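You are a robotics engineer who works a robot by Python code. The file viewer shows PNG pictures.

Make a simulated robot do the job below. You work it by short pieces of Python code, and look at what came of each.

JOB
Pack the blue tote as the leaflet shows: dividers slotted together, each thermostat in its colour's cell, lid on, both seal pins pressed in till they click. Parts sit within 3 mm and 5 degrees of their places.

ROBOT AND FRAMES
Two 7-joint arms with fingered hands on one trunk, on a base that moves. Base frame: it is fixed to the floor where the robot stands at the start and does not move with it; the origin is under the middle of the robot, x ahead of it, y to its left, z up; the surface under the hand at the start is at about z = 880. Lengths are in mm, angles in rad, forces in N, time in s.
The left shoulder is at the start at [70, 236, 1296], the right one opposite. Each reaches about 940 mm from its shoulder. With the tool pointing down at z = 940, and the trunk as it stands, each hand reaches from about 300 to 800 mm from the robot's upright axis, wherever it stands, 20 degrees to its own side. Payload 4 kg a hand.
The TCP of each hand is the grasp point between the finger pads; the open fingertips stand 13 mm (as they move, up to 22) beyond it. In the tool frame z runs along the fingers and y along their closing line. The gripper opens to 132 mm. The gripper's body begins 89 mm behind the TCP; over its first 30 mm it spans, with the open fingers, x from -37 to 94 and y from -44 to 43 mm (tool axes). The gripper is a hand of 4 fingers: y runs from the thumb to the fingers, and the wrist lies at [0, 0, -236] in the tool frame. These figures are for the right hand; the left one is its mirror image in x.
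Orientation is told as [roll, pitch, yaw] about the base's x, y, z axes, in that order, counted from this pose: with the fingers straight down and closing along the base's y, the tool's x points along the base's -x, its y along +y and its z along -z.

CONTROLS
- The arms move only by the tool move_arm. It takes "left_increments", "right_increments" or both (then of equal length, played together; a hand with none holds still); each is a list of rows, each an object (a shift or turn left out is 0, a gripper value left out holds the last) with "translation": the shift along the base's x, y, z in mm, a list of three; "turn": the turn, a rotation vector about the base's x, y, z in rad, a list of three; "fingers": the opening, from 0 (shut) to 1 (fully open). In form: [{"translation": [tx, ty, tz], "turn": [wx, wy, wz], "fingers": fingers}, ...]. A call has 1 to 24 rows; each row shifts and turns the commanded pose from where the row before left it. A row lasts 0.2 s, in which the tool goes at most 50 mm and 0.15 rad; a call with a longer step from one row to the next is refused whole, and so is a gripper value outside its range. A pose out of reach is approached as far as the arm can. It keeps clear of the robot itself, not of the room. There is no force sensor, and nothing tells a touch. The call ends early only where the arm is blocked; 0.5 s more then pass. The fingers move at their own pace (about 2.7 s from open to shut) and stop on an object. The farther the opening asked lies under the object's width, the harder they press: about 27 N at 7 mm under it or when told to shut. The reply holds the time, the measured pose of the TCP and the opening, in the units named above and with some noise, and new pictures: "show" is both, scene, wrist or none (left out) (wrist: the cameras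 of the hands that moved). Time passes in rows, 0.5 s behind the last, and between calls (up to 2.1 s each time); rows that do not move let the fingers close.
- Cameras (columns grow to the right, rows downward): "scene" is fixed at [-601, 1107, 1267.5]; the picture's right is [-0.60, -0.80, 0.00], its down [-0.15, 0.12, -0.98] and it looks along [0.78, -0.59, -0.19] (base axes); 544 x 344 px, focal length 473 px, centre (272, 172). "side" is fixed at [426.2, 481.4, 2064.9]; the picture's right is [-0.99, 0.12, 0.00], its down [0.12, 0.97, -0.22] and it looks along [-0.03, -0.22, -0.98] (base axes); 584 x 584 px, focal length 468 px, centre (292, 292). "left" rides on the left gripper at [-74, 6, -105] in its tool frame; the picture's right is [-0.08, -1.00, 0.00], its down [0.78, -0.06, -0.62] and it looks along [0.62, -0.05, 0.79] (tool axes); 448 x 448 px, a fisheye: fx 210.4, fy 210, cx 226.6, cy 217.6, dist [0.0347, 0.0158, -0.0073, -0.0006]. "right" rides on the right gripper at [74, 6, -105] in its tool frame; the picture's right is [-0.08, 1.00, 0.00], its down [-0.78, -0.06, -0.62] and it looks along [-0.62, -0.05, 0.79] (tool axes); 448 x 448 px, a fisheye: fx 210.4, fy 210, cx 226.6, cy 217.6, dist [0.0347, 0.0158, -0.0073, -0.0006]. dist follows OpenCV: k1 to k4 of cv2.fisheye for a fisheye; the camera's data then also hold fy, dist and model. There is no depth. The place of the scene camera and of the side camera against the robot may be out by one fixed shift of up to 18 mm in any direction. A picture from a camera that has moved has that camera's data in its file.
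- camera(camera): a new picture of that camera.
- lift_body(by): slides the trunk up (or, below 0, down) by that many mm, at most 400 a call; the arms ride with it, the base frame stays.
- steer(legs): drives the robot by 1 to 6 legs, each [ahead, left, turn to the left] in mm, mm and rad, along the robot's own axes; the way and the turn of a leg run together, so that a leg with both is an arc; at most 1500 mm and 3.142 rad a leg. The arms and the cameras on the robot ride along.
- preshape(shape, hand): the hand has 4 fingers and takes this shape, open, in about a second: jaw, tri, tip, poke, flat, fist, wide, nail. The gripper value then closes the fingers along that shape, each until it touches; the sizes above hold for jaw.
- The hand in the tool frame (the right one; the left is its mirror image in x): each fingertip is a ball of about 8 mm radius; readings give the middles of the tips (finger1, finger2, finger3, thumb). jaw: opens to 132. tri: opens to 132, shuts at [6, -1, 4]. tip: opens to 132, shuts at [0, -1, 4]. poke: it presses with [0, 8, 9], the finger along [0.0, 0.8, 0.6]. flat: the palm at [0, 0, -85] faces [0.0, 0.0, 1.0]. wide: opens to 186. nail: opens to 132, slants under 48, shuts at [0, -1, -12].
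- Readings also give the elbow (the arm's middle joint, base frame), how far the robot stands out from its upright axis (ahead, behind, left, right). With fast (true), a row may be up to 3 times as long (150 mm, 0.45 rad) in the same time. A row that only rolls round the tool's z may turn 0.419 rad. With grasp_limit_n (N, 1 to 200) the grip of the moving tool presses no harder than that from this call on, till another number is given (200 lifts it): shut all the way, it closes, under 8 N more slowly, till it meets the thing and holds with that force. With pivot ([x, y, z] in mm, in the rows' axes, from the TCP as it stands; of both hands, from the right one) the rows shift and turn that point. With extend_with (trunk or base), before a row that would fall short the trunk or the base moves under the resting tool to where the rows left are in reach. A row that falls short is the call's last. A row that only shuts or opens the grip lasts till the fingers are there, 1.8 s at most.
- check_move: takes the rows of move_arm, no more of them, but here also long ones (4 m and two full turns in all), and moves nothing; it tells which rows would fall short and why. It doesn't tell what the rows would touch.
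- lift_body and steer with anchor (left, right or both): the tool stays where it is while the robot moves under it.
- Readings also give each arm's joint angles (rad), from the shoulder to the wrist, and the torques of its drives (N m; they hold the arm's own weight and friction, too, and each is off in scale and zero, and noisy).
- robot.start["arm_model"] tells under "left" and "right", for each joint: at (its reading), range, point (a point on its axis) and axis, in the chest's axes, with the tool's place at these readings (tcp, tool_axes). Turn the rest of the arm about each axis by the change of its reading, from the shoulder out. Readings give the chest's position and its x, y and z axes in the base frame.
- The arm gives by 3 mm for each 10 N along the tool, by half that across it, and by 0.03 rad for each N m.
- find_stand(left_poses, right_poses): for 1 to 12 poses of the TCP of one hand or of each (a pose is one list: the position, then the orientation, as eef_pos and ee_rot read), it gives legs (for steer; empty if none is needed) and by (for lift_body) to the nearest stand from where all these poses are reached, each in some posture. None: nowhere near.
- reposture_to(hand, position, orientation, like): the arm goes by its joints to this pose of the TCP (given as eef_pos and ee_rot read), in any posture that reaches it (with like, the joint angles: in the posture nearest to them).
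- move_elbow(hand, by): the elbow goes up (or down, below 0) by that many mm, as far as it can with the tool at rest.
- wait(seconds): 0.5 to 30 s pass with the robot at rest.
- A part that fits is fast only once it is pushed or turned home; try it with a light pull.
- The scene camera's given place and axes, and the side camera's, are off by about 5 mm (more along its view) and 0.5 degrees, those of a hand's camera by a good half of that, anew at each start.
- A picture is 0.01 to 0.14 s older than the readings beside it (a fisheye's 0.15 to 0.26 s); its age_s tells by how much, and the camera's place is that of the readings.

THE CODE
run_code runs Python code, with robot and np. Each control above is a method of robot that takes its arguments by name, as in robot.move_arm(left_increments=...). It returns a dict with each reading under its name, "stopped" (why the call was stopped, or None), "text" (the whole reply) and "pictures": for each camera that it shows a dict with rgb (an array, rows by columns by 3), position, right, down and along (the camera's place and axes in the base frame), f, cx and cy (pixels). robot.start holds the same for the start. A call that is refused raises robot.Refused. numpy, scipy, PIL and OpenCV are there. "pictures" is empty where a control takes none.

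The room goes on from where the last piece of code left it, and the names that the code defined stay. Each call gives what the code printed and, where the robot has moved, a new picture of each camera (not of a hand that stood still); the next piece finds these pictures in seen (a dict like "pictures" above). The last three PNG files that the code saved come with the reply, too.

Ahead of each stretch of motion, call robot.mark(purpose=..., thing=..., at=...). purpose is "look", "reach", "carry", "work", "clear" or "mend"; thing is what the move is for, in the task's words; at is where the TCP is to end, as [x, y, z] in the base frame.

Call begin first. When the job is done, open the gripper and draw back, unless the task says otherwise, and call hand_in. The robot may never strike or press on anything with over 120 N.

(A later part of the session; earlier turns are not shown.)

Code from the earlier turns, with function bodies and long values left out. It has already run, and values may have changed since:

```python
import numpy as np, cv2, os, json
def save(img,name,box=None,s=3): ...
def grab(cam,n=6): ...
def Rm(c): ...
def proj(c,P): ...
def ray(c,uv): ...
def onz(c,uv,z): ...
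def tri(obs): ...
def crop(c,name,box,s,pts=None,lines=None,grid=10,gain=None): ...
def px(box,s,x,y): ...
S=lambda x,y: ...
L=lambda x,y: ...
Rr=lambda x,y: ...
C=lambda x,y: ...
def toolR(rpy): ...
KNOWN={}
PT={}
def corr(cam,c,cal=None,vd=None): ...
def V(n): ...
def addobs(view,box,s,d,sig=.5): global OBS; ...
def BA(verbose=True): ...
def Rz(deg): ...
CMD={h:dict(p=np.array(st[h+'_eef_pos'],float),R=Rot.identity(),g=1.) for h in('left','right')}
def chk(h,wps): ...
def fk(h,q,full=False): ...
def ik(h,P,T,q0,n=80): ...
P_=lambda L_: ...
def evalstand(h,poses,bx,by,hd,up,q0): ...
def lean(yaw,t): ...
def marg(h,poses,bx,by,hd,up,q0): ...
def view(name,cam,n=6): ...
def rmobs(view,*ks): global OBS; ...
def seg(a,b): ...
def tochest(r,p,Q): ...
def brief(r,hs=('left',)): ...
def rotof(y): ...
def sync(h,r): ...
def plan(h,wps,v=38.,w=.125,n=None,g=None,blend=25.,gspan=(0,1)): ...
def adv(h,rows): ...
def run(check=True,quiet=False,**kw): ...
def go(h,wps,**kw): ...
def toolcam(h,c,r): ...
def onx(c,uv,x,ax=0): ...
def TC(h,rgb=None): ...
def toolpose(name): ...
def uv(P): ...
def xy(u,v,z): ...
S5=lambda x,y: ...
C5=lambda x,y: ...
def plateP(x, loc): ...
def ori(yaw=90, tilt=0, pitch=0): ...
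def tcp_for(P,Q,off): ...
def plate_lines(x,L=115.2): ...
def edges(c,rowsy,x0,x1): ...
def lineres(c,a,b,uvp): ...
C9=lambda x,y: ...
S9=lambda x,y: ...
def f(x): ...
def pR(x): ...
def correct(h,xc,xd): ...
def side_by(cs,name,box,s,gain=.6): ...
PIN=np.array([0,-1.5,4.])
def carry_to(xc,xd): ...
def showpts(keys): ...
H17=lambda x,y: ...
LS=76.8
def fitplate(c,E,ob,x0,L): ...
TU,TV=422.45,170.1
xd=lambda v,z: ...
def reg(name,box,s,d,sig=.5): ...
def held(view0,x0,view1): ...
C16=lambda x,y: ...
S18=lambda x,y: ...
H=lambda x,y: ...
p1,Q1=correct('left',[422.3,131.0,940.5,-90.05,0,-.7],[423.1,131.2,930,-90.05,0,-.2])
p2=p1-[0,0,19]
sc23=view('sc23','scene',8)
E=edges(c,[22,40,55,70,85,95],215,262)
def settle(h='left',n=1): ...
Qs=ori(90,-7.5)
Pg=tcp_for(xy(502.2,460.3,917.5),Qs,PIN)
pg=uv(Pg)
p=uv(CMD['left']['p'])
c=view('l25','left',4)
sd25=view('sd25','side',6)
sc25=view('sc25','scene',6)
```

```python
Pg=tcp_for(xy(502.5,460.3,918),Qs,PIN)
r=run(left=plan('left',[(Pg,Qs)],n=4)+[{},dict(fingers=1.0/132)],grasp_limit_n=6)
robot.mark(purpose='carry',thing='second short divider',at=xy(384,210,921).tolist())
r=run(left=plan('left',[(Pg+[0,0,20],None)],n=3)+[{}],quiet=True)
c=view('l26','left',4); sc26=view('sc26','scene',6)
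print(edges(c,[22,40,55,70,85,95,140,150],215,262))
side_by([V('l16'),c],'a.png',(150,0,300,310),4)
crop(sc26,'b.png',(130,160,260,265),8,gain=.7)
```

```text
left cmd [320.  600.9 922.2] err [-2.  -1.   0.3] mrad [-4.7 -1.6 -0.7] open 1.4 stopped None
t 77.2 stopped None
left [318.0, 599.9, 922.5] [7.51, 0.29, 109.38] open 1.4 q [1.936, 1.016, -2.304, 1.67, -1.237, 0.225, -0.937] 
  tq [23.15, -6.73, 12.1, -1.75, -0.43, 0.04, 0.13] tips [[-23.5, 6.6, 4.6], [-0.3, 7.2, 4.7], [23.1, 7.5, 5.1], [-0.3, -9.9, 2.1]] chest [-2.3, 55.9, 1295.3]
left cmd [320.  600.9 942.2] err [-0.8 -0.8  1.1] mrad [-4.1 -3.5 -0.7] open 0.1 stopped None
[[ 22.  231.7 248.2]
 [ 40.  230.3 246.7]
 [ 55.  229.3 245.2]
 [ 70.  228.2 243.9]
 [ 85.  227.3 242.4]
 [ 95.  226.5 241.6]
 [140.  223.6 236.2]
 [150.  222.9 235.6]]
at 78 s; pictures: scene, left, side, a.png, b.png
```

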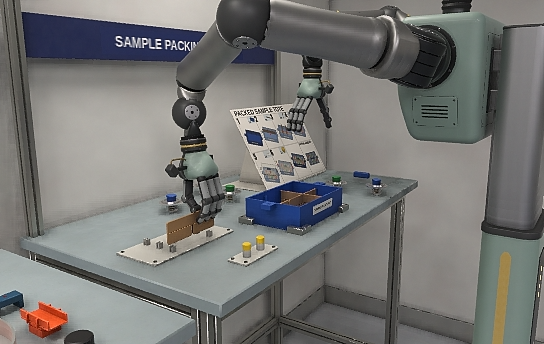

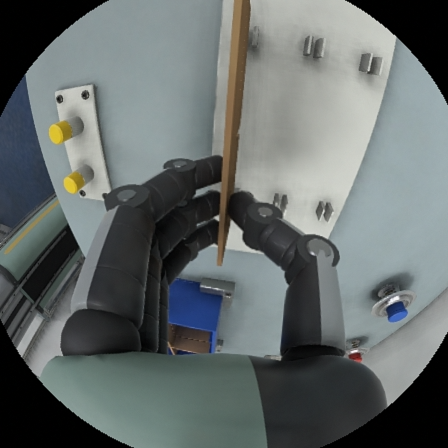

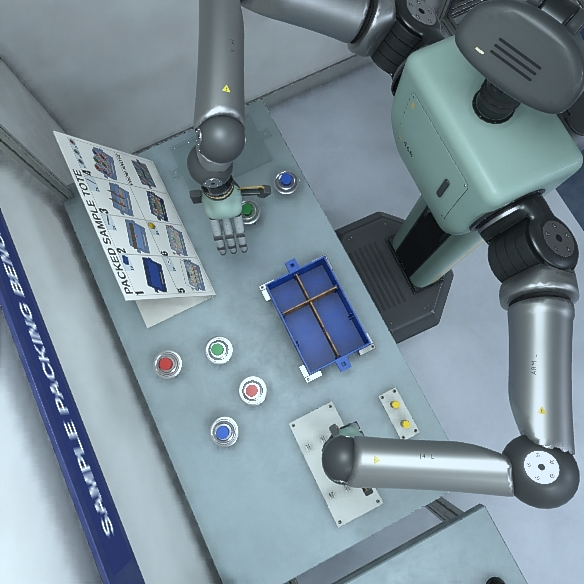

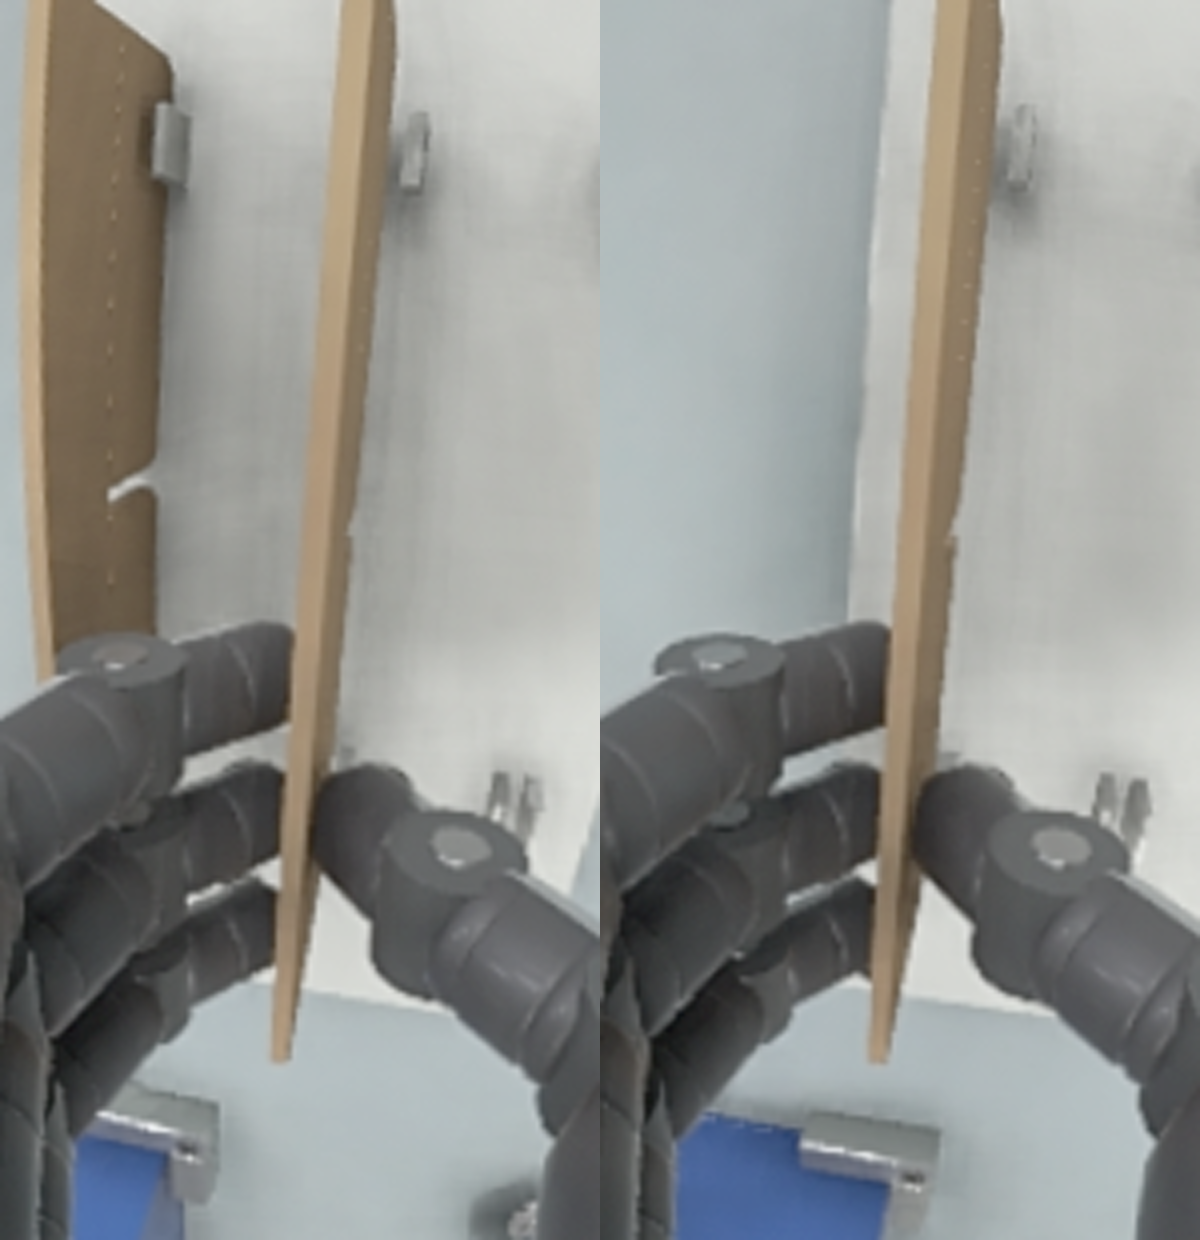

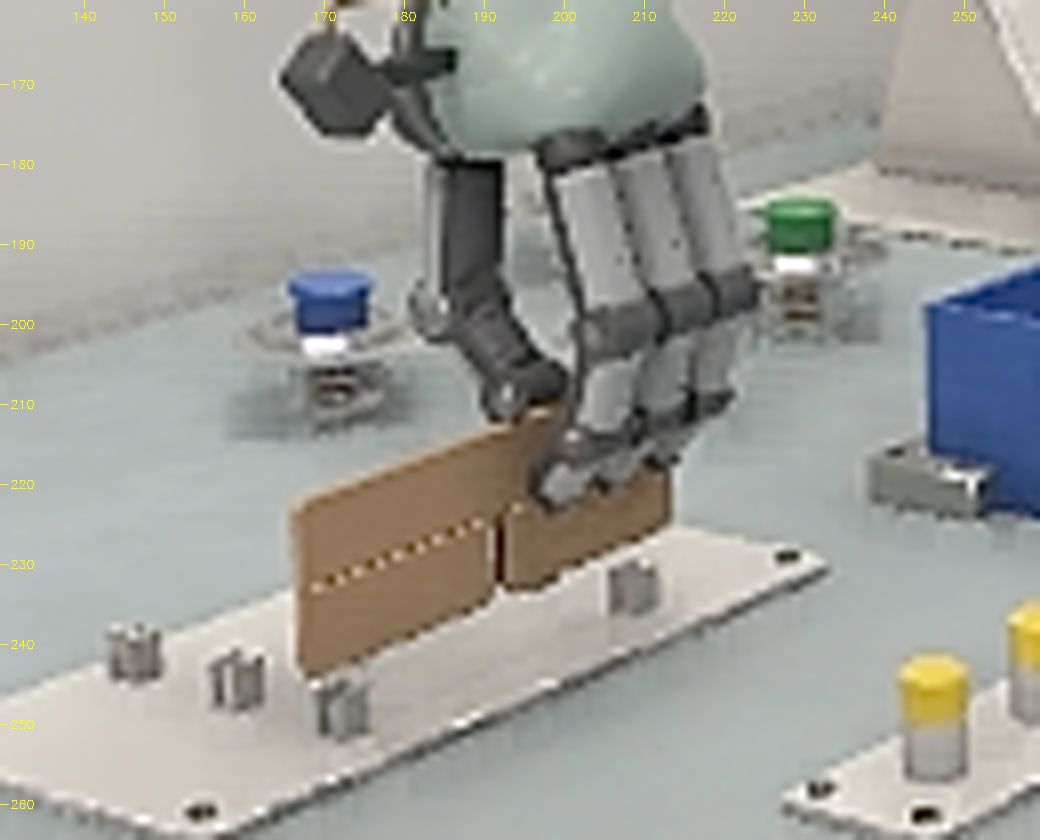

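```python
XS=np.array([502.4,498.6,931,0,.6,0.])
pH,QH=correct('left',XS,[TU,209.4,978,-90,0,0]); pU=pH+[0,0,12]; p=uv(CMD['left']['p']); print(uv(pH))
r=run(left=plan('left',[(xy(p[0],p[1],pU[2]),None),(pU,QH),(pH,QH)],v=28,w=.11,blend=20)+[{},{}])
c=view('l27','left',6); sc27=view('sc27','scene',8); sd27=view('sd27','side',8)
crop(c,'a.png',(40,0,440,300),4,pts=[PT[k] for k in PT if k not in KNOWN],gain=.6)
crop(sc27,'b.png',(250,160,325,210),16,gain=.7)
crop(sd27,'c.png',(280,305,340,355),18,gain=.7)
E=edges(c,[22,40,55,70,85,95,140,150],215,262); print(E)
```

```text
[384.1 210.1 989.2]
left cmd [292.4 325.9 989.2] err [-0.2 -1.2 -0.5] mrad [-2.5 -3.  -3.9] open 0.1 stopped None
t 82.8 stopped None
left [292.2, 324.7, 988.7] [7.91, -0.11, 19.19] open 0.1 q [2.039, 0.515, -2.077, 2.36, -1.241, 0.133, -1.358] 
  tq [22.96, -2.75, 10.17, -1.76, -0.48, 0.0, 0.12] tips [[-23.5, 6.6, 4.6], [-0.3, 7.2, 4.7], [22.9, 6.0, 5.2], [-0.3, -9.9, 2.1]] chest [-4.0, 54.3, 1295.6]
[[ 22.  231.4 248.4]
 [ 40.  230.1 246.5]
 [ 55.  229.1 245.1]
 [ 70.  228.  243.7]
 [ 85.  227.  242.4]
 [ 95.  226.1 241.4]
 [140.  223.3 237.3]
 [150.  222.3 236.4]]
at 83 s; pictures: scene, left, side, a.png, b.png, c.png
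```

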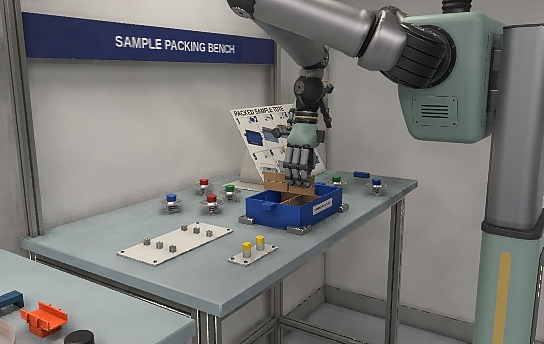

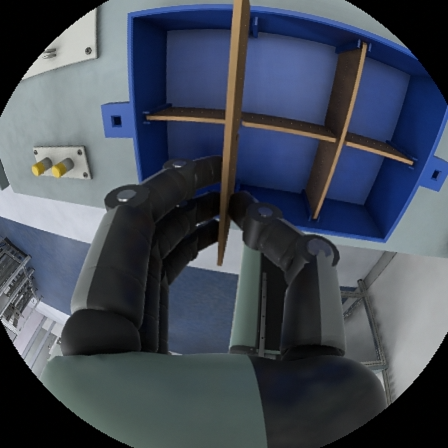

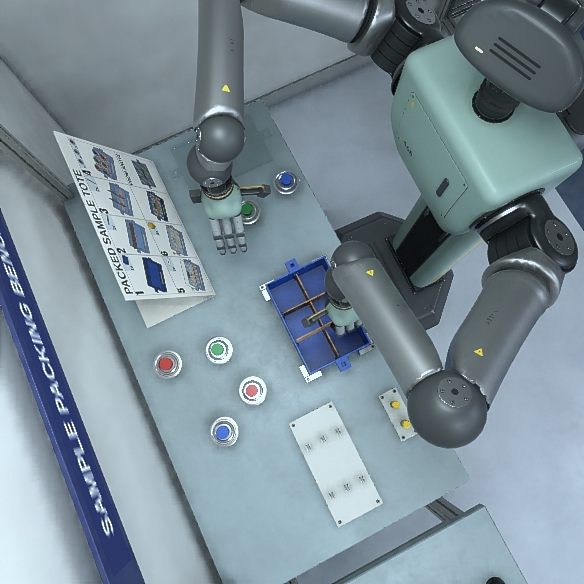

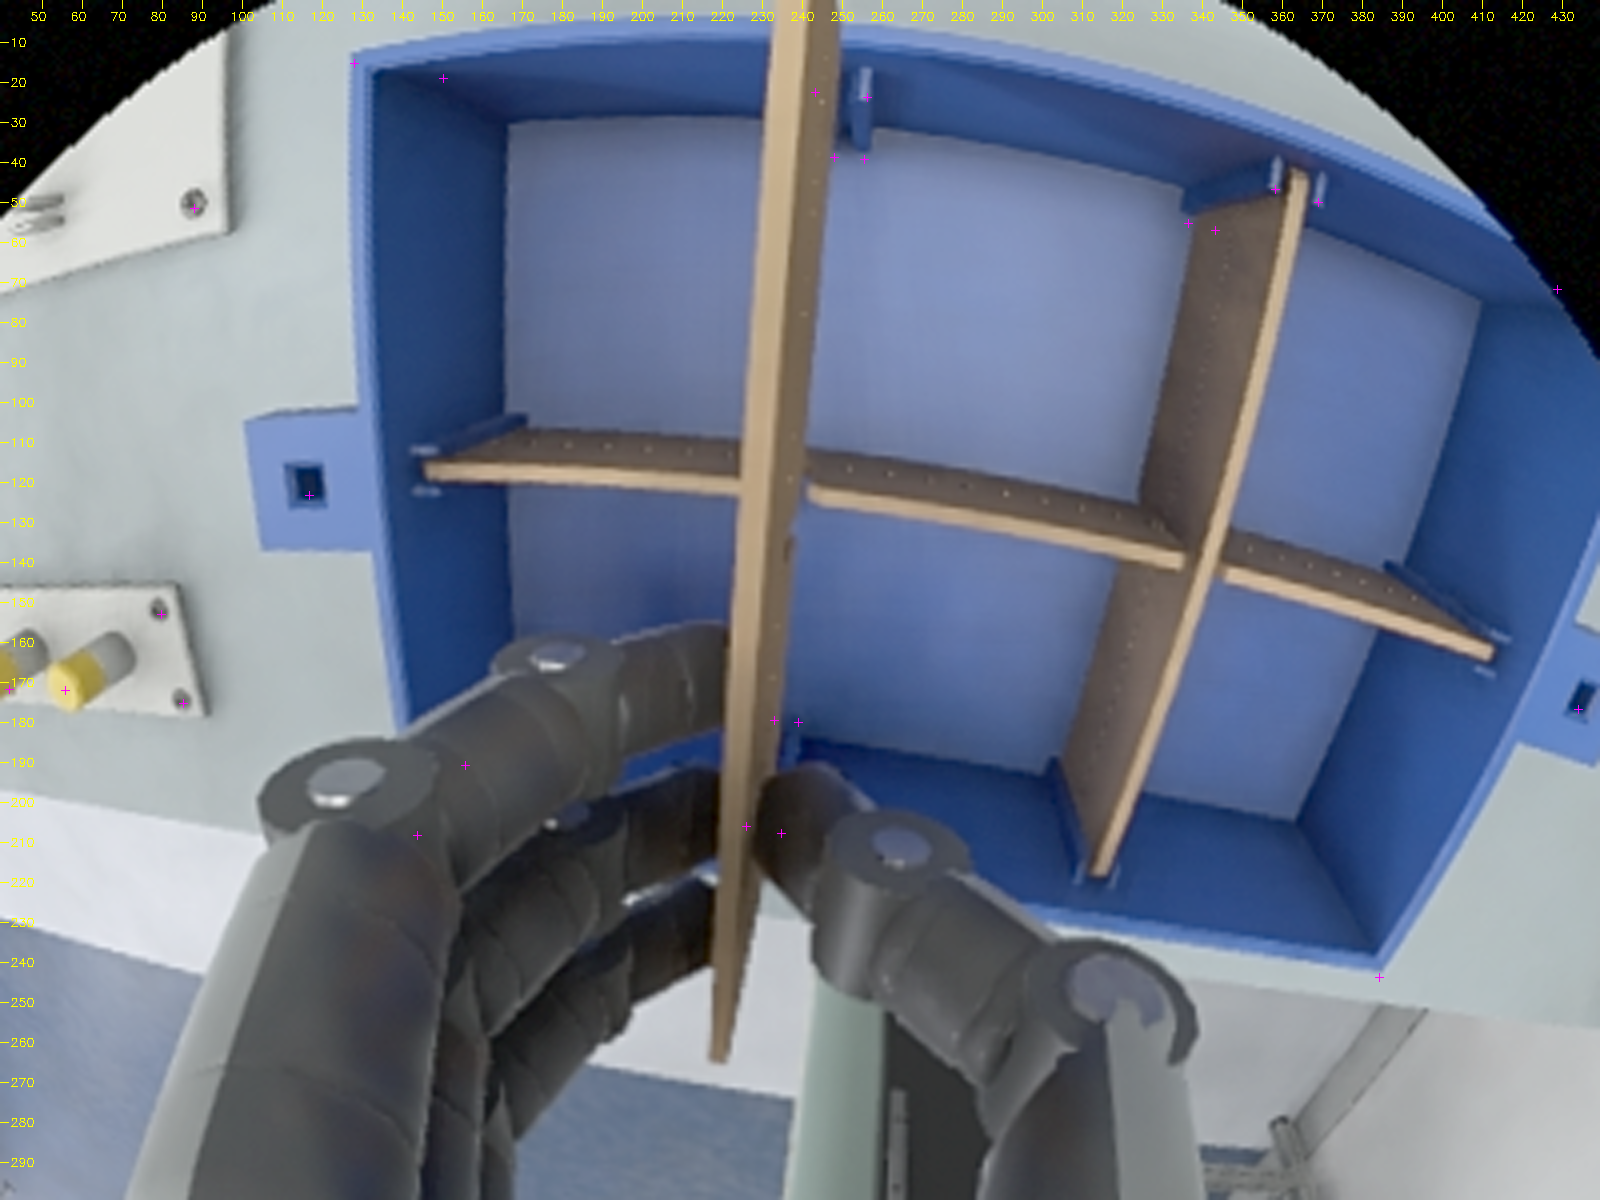

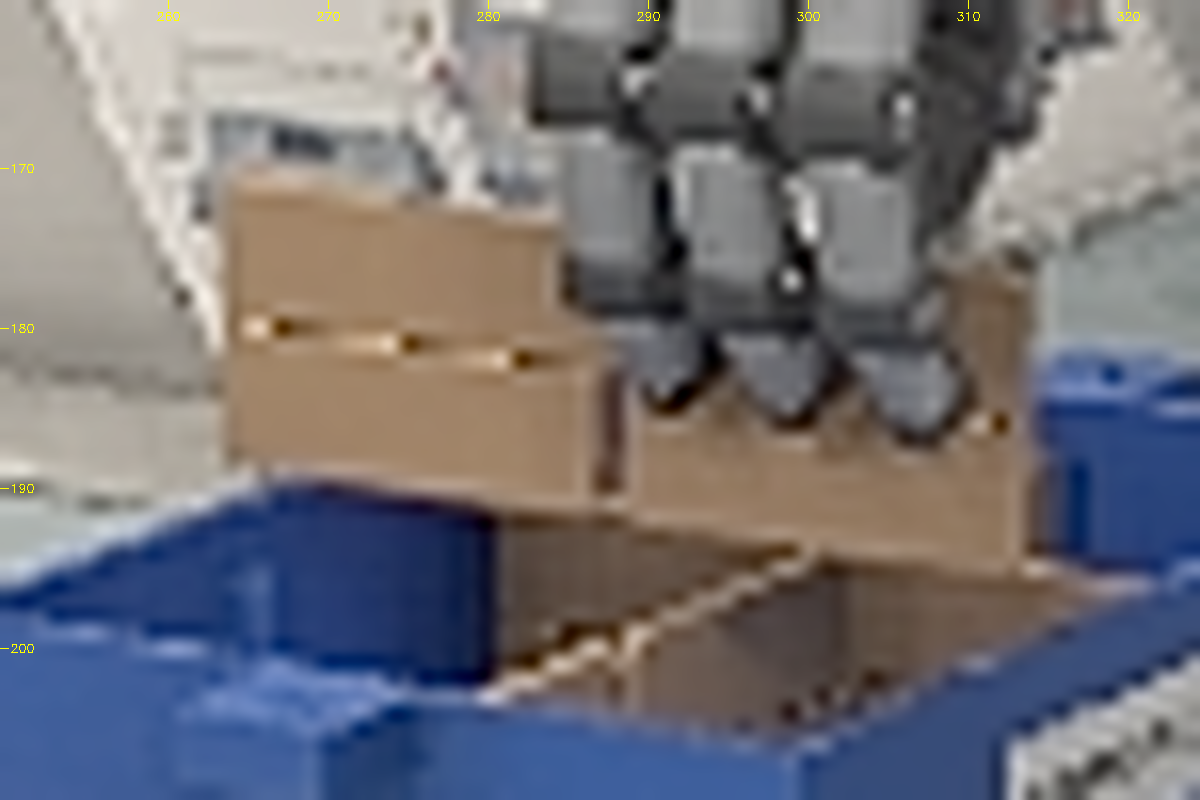

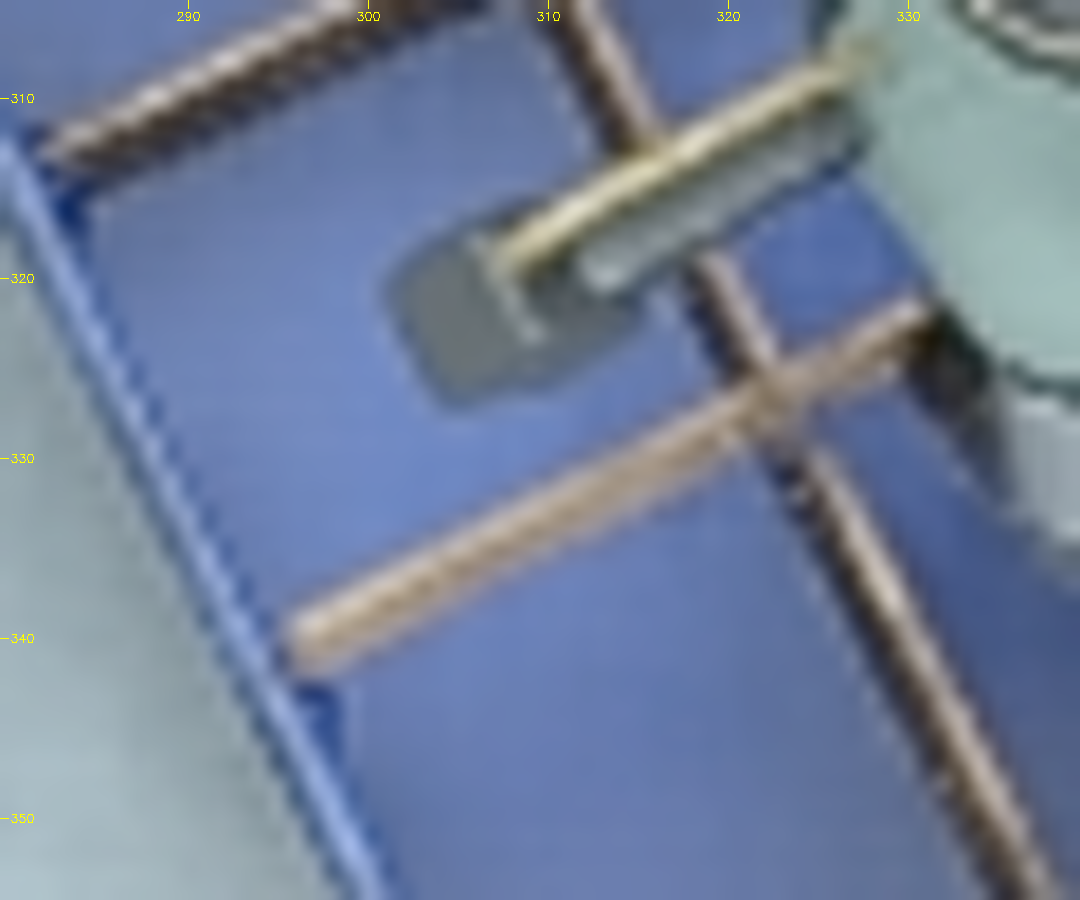

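```python
reg('l27',(40,0),4,dict(toteFL=(353,53),toteNR=(1381,970),holeL=(305,486),holeR=(1582,701),gFLb=(865,83),bFLb=(863,151),gFRa=(1276,175),gFRb=(1321,190),ppFR=(159,610),ppNR=(182,699),rkNR=(193,203),pinA=(65,686)))
c=V('l27'); sc27=V('sc27'); sd27=V('sd27'); C16=lambda x,y:px((250,160),16,x,y); S18=lambda x,y:px((280,305),18,x,y); H=lambda x,y:px((40,0),4,x,y)
ob=[(sc27,(-1.5,LS,24),C16(226,176),.6),(sc27,(-1.5,LS,-24),C16(226,465),.6),(sc27,(0,-LS,24),C16(1031,276),.6),(sc27,(-1.5,-LS,-24),C16(1024,570),.8),(sc27,(-1.5,0,0),C16(611,365),.6),(sd27,(0,LS,24),S18(286,638),.5),(sd27,(-1.5,LS,-24),S18(303,684),.6),(c,(0,-LS+1,24),H(718,1062),.3)]
X27=fitplate(c,E,ob,[TU,209,978,-90,0,0],LS)
print('hand',uv(toolpose('l27')[0]),uv(r['left_eef_pos']),uv(CMD['left']['p']))
print('long',[uv(onz(c,H(*q),935)) for q in((425,470),(808,493),(1184,562),(1226,574),(1493,654))],'short',[uv(onz(c,H(*q),935)) for q in((1300,170),(1098,877))],'ribs',[uv(onz(c,H(*q),935.5)) for q in((865,83),(1276,175),(1321,190),(1080,874),(1116,878))])
```

```text
l27 [-1.6 -0.9 -0.2 -0.5  1.4 -1.5] res [-0.3 -0.   0.5  0.3  0.4  0.   0.1 -0.1  0.2  0.7  0.1 -0.4 -0.1  0.6
 -0.5  0.   0.  -0.2 -0.1 -0.2 -0.1 -0.2 -0.4 -0. ]
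[423.97, 209.14, 980.61, -89.21, 0.11, -0.45] [-0.8  0.6 -0.4 -0.7  0.5 -0.3  0.4 -0.   0.1  0.5  0.5 -0.3 -0.7  0.1
 -0.8 -0.   0.1  0.2  0.3  0.3  0.2 -0.3 -0.3 -1.1  0.5  0.2  0.1 -0.
 -0.1 -0.2 -0.2 -0.2] [0.5 0.1 0.5 0.1 0.2 0.5]
(0, -76.8, 24) [ 347.4  208.1 1005.2]
(0, 76.8, 24) [ 500.9  210.3 1004. ]
(0, -76.8, -24) [347.  208.  957.2]
(0, 76.8, -24) [500.6 210.2 956. ]
hand [384.5 209.  990.4] [383.5 209.1 988.7] [384.1 210.1 989.2]
long [array([422.8, 284.2, 935. ]), array([422.9, 207.6, 935. ]), array([422.7, 135. , 935. ]), array([422.4, 125.8, 935. ]), array([422.6,  55.6, 935. ])] short [array([499.2, 130.5, 935. ]), array([347.2, 130.1, 935. ])] ribs [array([497.1, 205.3, 935.5]), array([496.7, 135. , 935.5]), array([496.9, 126.2, 935.5]), array([347.6, 134.9, 935.5]), array([348. , 125.9, 935.5])]
at 83 s; pictures: none, as the robot has not moved
```

```python
XT=lambda z,u=422.3,v=209.4:[u,v,z,-90,0,-.8]
p1,Q1=correct('left',X27,XT(975)); p2,Q2=correct('left',X27,XT(962))
r=run(left=plan('left',[(p1,Q1),(p2,Q2)],n=4,blend=3)+[{},{}])
c=view('l28','left',6); sc28=view('sc28','scene',8); sd28=view('sd28','side',8)
crop(c,'a.png',(40,0,440,300),4,pts=[PT[k] for k in PT if k not in KNOWN],gain=.6)
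crop(sc28,'b.png',(250,160,325,210),16,gain=.7)
crop(sd28,'c.png',(280,305,340,355),18,gain=.7)
E=edges(c,[22,40,55,70,85,95,140,150],215,262); print(E)
```

```text
left cmd [290.7 326.1 970.8] err [0.6 0.7 0.1] mrad [1.7 0.4 0.9] open 0.1 stopped None
t 84.1 stopped None
left [291.3, 326.8, 970.9] [8.31, 0.34, 18.68] open 0.1 q [1.991, 0.497, -2.103, 2.344, -1.232, 0.082, -1.368] 
  tq [23.0, -2.45, 10.25, -1.15, -0.43, 0.01, 0.12] tips [[-23.3, 7.9, 4.6], [-0.3, 7.2, 4.7], [22.8, 6.9, 5.7], [-0.3, -9.9, 2.1]] chest [-4.0, 54.3, 1295.6]
[[ 22.  231.4 247.2]
 [ 40.  230.2 246.1]
 [ 55.  229.2 244.7]
 [ 70.  228.1 243.4]
 [ 85.  227.1 242.1]
 [ 95.  226.2 241.2]
 [140.  223.2 237. ]
 [150.  222.2 236.1]]
at 84 s; pictures: scene, left, side, a.png, b.png, c.png
```

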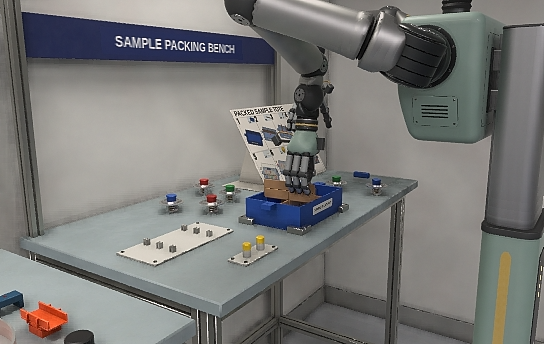

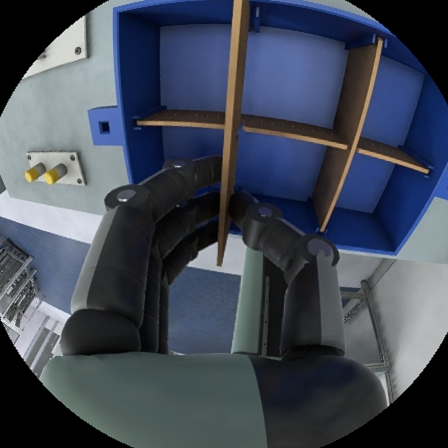

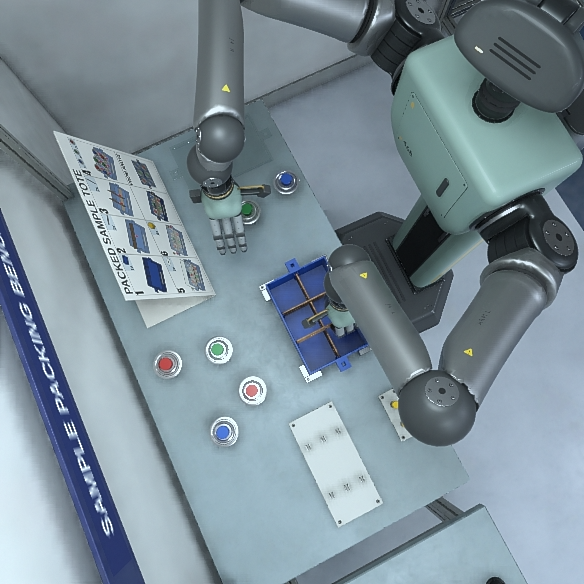

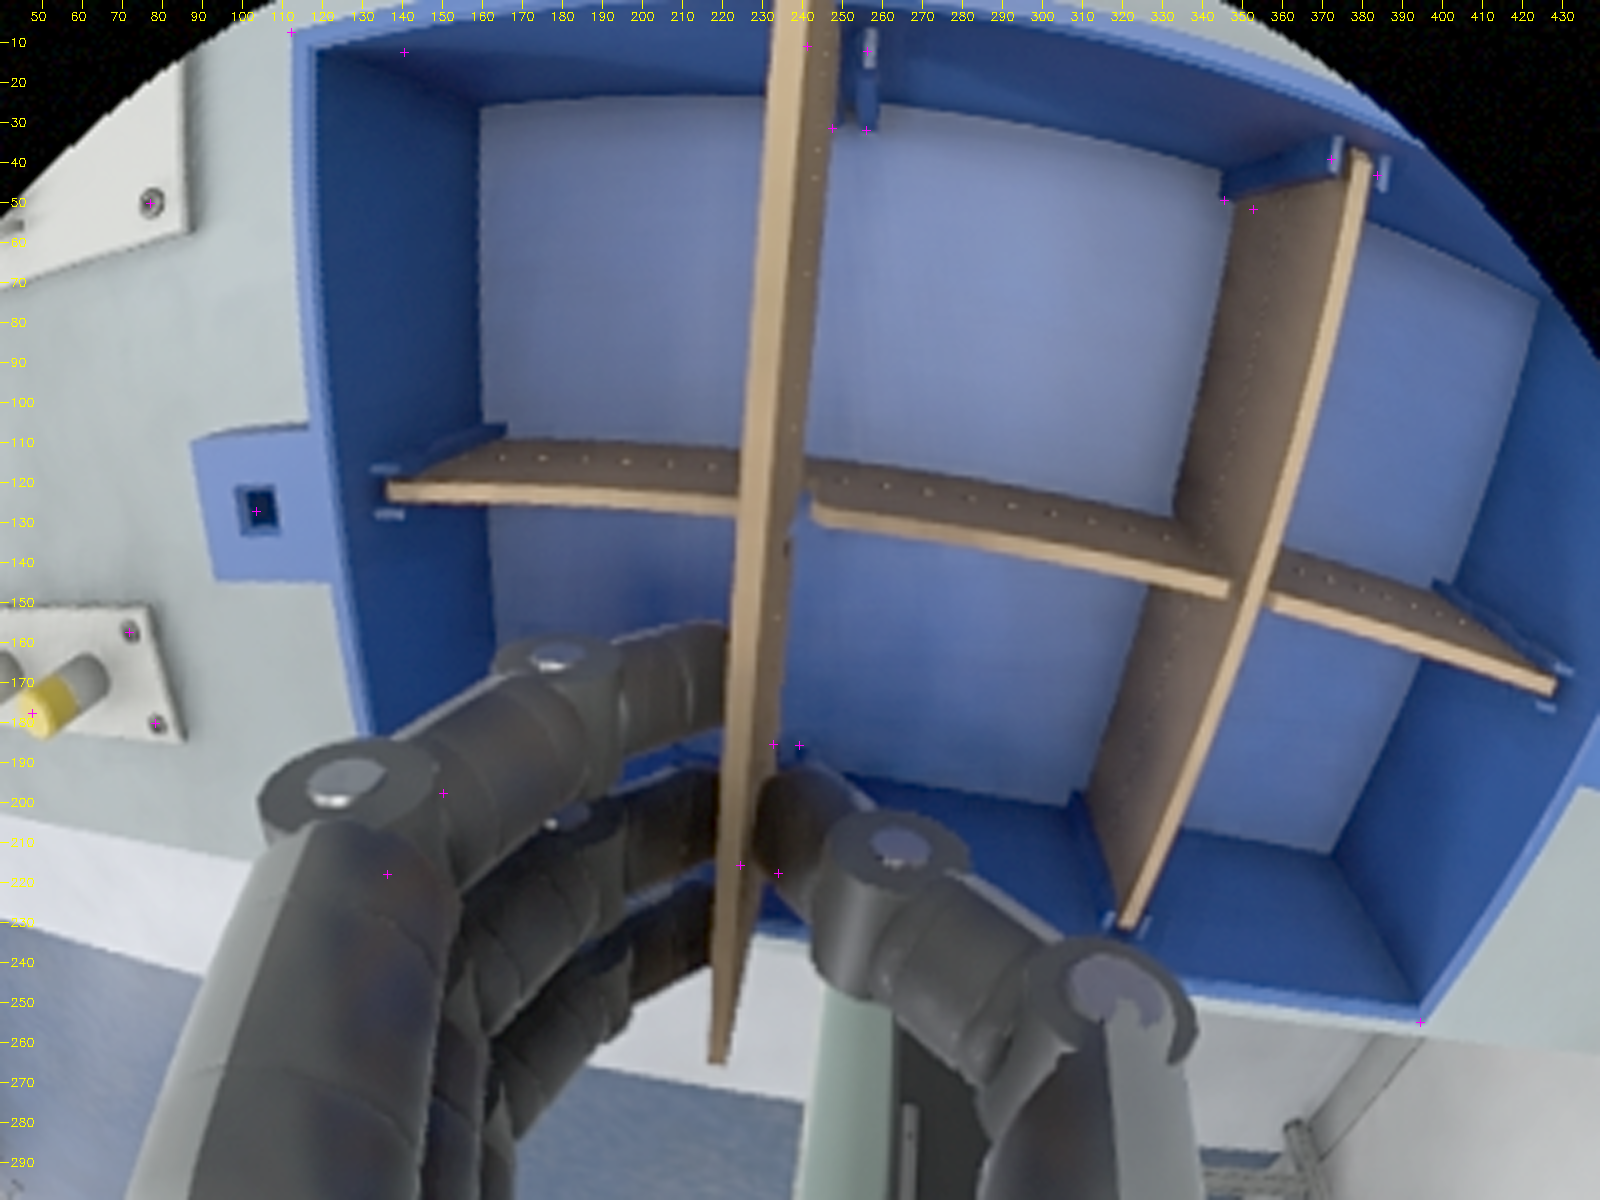

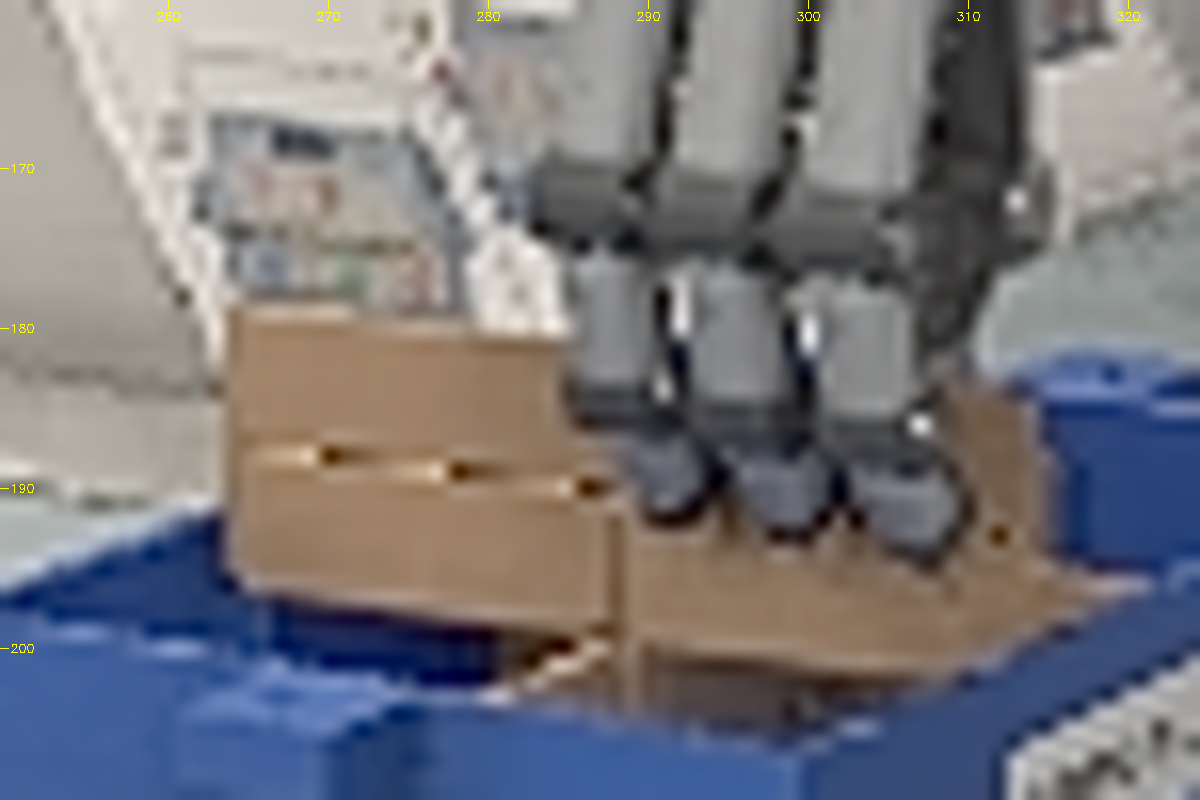

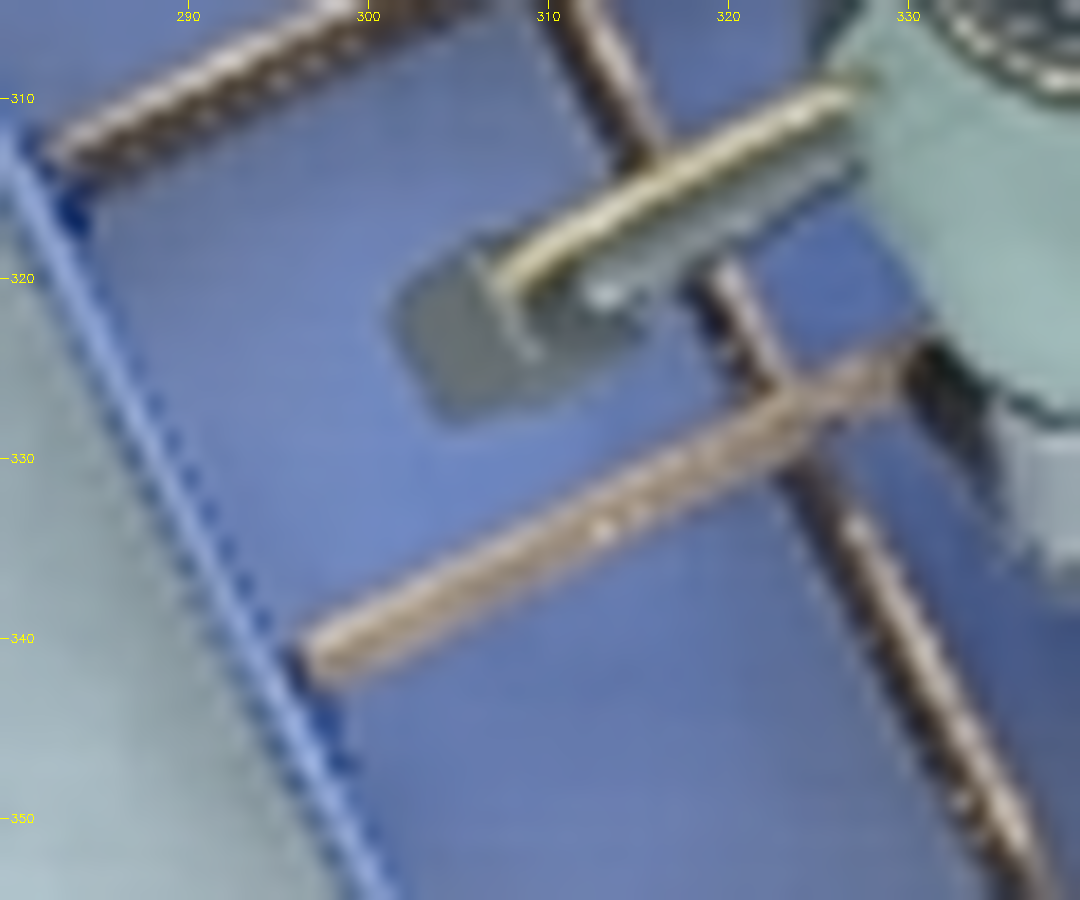

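```python
reg('l28',(40,0),4,dict(toteNR=(1421,1020),holeL=(257,510),gFLb=(870,47),bFLb=(868,130),gFRa=(1337,155),gFRb=(1384,173),ppFR=(130,632),ppNR=(157,723),rkNR=(151,202),pinA=(36,714)))
c=V('l28'); sc28=V('sc28'); sd28=V('sd28')
ob=[(sc28,(-1.5,LS,24),C16(228,302),.6),(sc28,(-1.5,LS,-24),C16(228,588),.6),(sc28,(0,-LS,24),C16(1035,390),.8),(sd28,(0,LS,24),S18(301,656),.5),(sd28,(-1.5,LS,-24),S18(324,696),.6),(c,(0,-LS+1,24),H(717,1064),.3)]
X28=fitplate(c,E[1:],ob,[TU,209,962,-90,0,0],LS)
print(np.round(held('l27',X27,'l28'),2).tolist(),'hand',uv(toolpose('l28')[0]),uv(r['left_eef_pos']),uv(CMD['left']['p']))
print('slot edge',uv(onz(c,H(812,510),935)),'rib',uv(onz(c,H(870,47),935.5)))
```

```text
l28 [-0.4  0.4 -0.3  0.2  1.3 -1.5] res [ 0.8  0.4  0.1 -0.1  0.2  0.4  0.2 -0.6 -0.5  0.5 -0.5 -0.1  0.1 -0.1
 -0.1  0.  -0.2  0.  -0.6 -0.3]
[421.89, 210.71, 960.54, -89.65, -0.46, -1.48] [-0.3  0.6  0.4 -0.4  0.2  0.1  0.3 -0.2 -0.8  0.6 -0.7  0.   0.3  0.4
  0.3  0.3 -0.1 -0.5 -1.4  0.1  0.   0.   0.1  0.  -0.1 -0.1] [0.7 0.1 0.6 0.1 0.3 0.5]
(0, -76.8, 24) [345.7 210.1 986.5]
(0, 76.8, 24) [499.3 211.  982.5]
(0, -76.8, -24) [344.5 210.4 938.5]
(0, 76.8, -24) [498.  211.4 934.6]
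[423.18, 210.44, 961.81, -89.68, -0.32, -0.75] hand [383.7 210.6 971.8] [383.4 211.4 970.9] [382.5 210.9 970.8]
slot edge [423.2 207.1 935. ] rib [496.9 205.2 935.5]
at 84 s; pictures: none, as the robot has not moved
```

```python
p1,Q1=correct('left',[422.6,210.55,961.2,-89.67,0,-1],[422.6,209.6,959,-89.95,0,-1]); print(uv(p1))
r=run(left=plan('left',[(p1,Q1)],n=1)+[dict(translation=[0,0,-3]),dict(translation=[0,0,-4]),dict(translation=[0,0,-4]),dict(translation=[0,0,-3]),{},{}])
c=view('l29','left',4); sc29=view('sc29','scene',8)
crop(c,'a.png',(100,0,400,280),4,gain=.6)
crop(sc29,'b.png',(250,160,325,210),16,gain=.7,lines=plate_lines([422.6,209.5,945,-90,0,-1],LS))
E=edges(c,[22,40,55,70,85,95,140,150],215,262); print(E)
```

```text
[382.6 210.2 968.6]
left cmd [290.9 325.4 954.6] err [ 0.6 -1.1  0.7] mrad [-0.2 -0.3 -3.2] open 0.1 stopped None
t 85.6 stopped None
left [291.5, 324.3, 955.3] [8.19, 0.34, 18.16] open 0.1 q [1.953, 0.485, -2.122, 2.325, -1.222, 0.038, -1.382] 
  tq [22.93, -2.5, 10.52, -1.1, -0.43, -0.02, 0.12] tips [[-23.3, 7.9, 4.6], [-0.3, 7.2, 4.7], [22.8, 6.9, 5.7], [-0.3, -9.9, 2.1]] chest [-4.0, 54.2, 1295.6]
[[ 22.  231.2 245.7]
 [ 40.  229.9 245.6]
 [ 55.  228.9 244.4]
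 [ 70.  227.8 243.2]
 [ 85.  226.8 241.9]
 [ 95.  226.  241. ]
 [140.  223.3 236.2]
 [150.  222.2 236.1]]
at 86 s; pictures: scene, left, side, a.png, b.png
```

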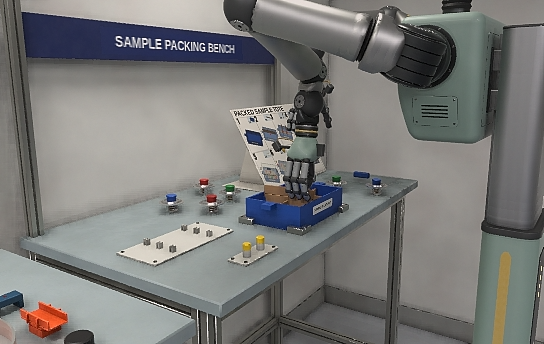

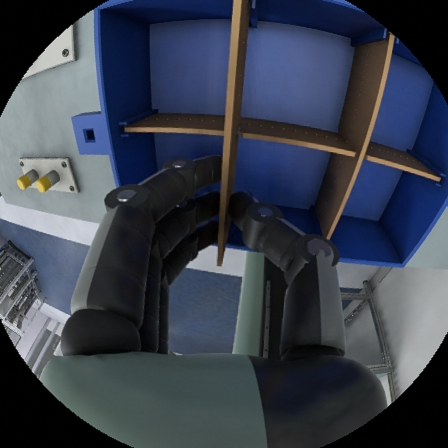

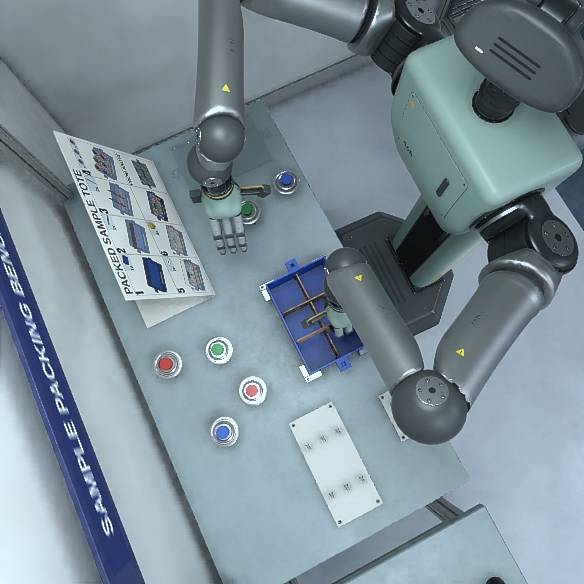

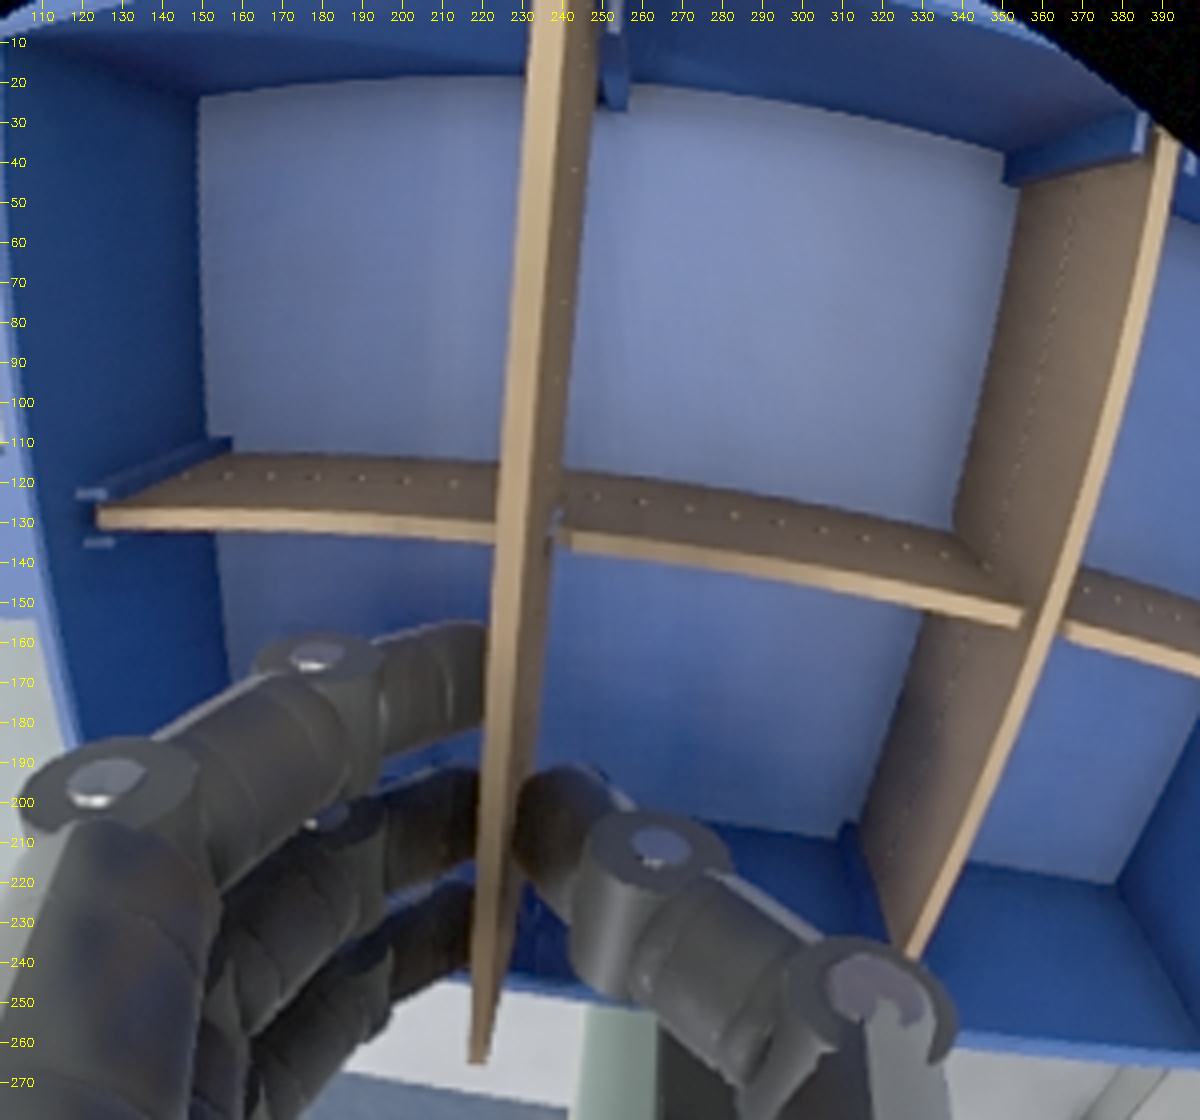

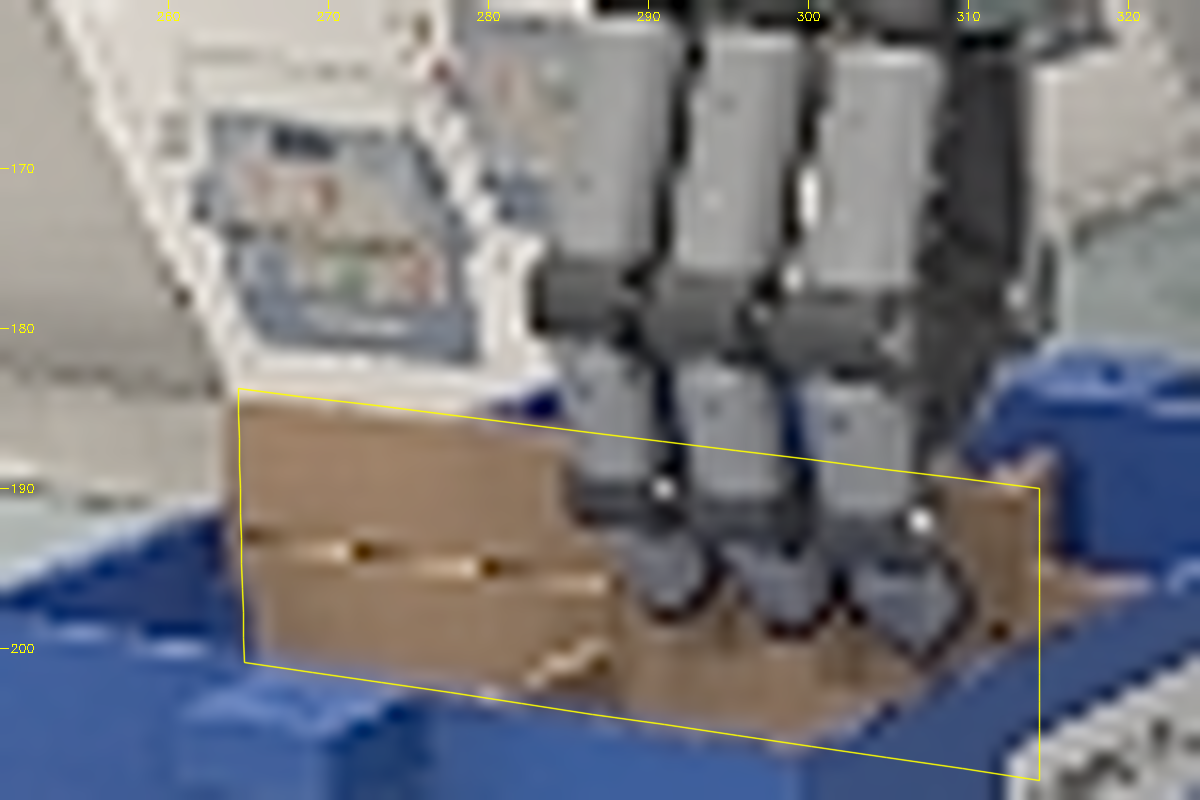

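```python
p1,Q1=correct('left',[422.6,209.5,945,-89.95,0,-1],[422.7,209.7,932,-89.95,0,-.4]); p2=p1-[0,0,21]; print(uv(p2))
r=run(left=plan('left',[(p1,Q1),(p2,Q1)],n=8,blend=2)+[{},{}])
c=view('l30','left',4); sc30=view('sc30','scene',8)
crop(c,'a.png',(0,0,448,300),3.5,gain=.6)
crop(sc30,'b.png',(250,160,325,210),16,gain=.7,lines=plate_lines(xd(209.4,911),LS))
```

```text
[382.6 210.4 920.2]
left cmd [290.8 325.6 920.2] err [ 0.5 -1.3 -0.5] mrad [-1.8 -2.4 -3.3] open 0.1 stopped None
t 87.7 stopped None
left [291.3, 324.3, 919.7] [8.08, -0.34, 18.16] open 0.1 q [1.871, 0.457, -2.178, 2.285, -1.182, -0.072, -1.395] 
  tq [24.05, -2.24, 10.58, -0.37, -0.49, -0.07, 0.18] tips [[-23.3, 7.9, 4.6], [-0.3, 7.2, 4.7], [22.8, 6.9, 5.7], [-0.3, -9.9, 2.1]] chest [-2.7, 53.9, 1298.7]
at 88 s; pictures: scene, left, side, a.png, b.png
```

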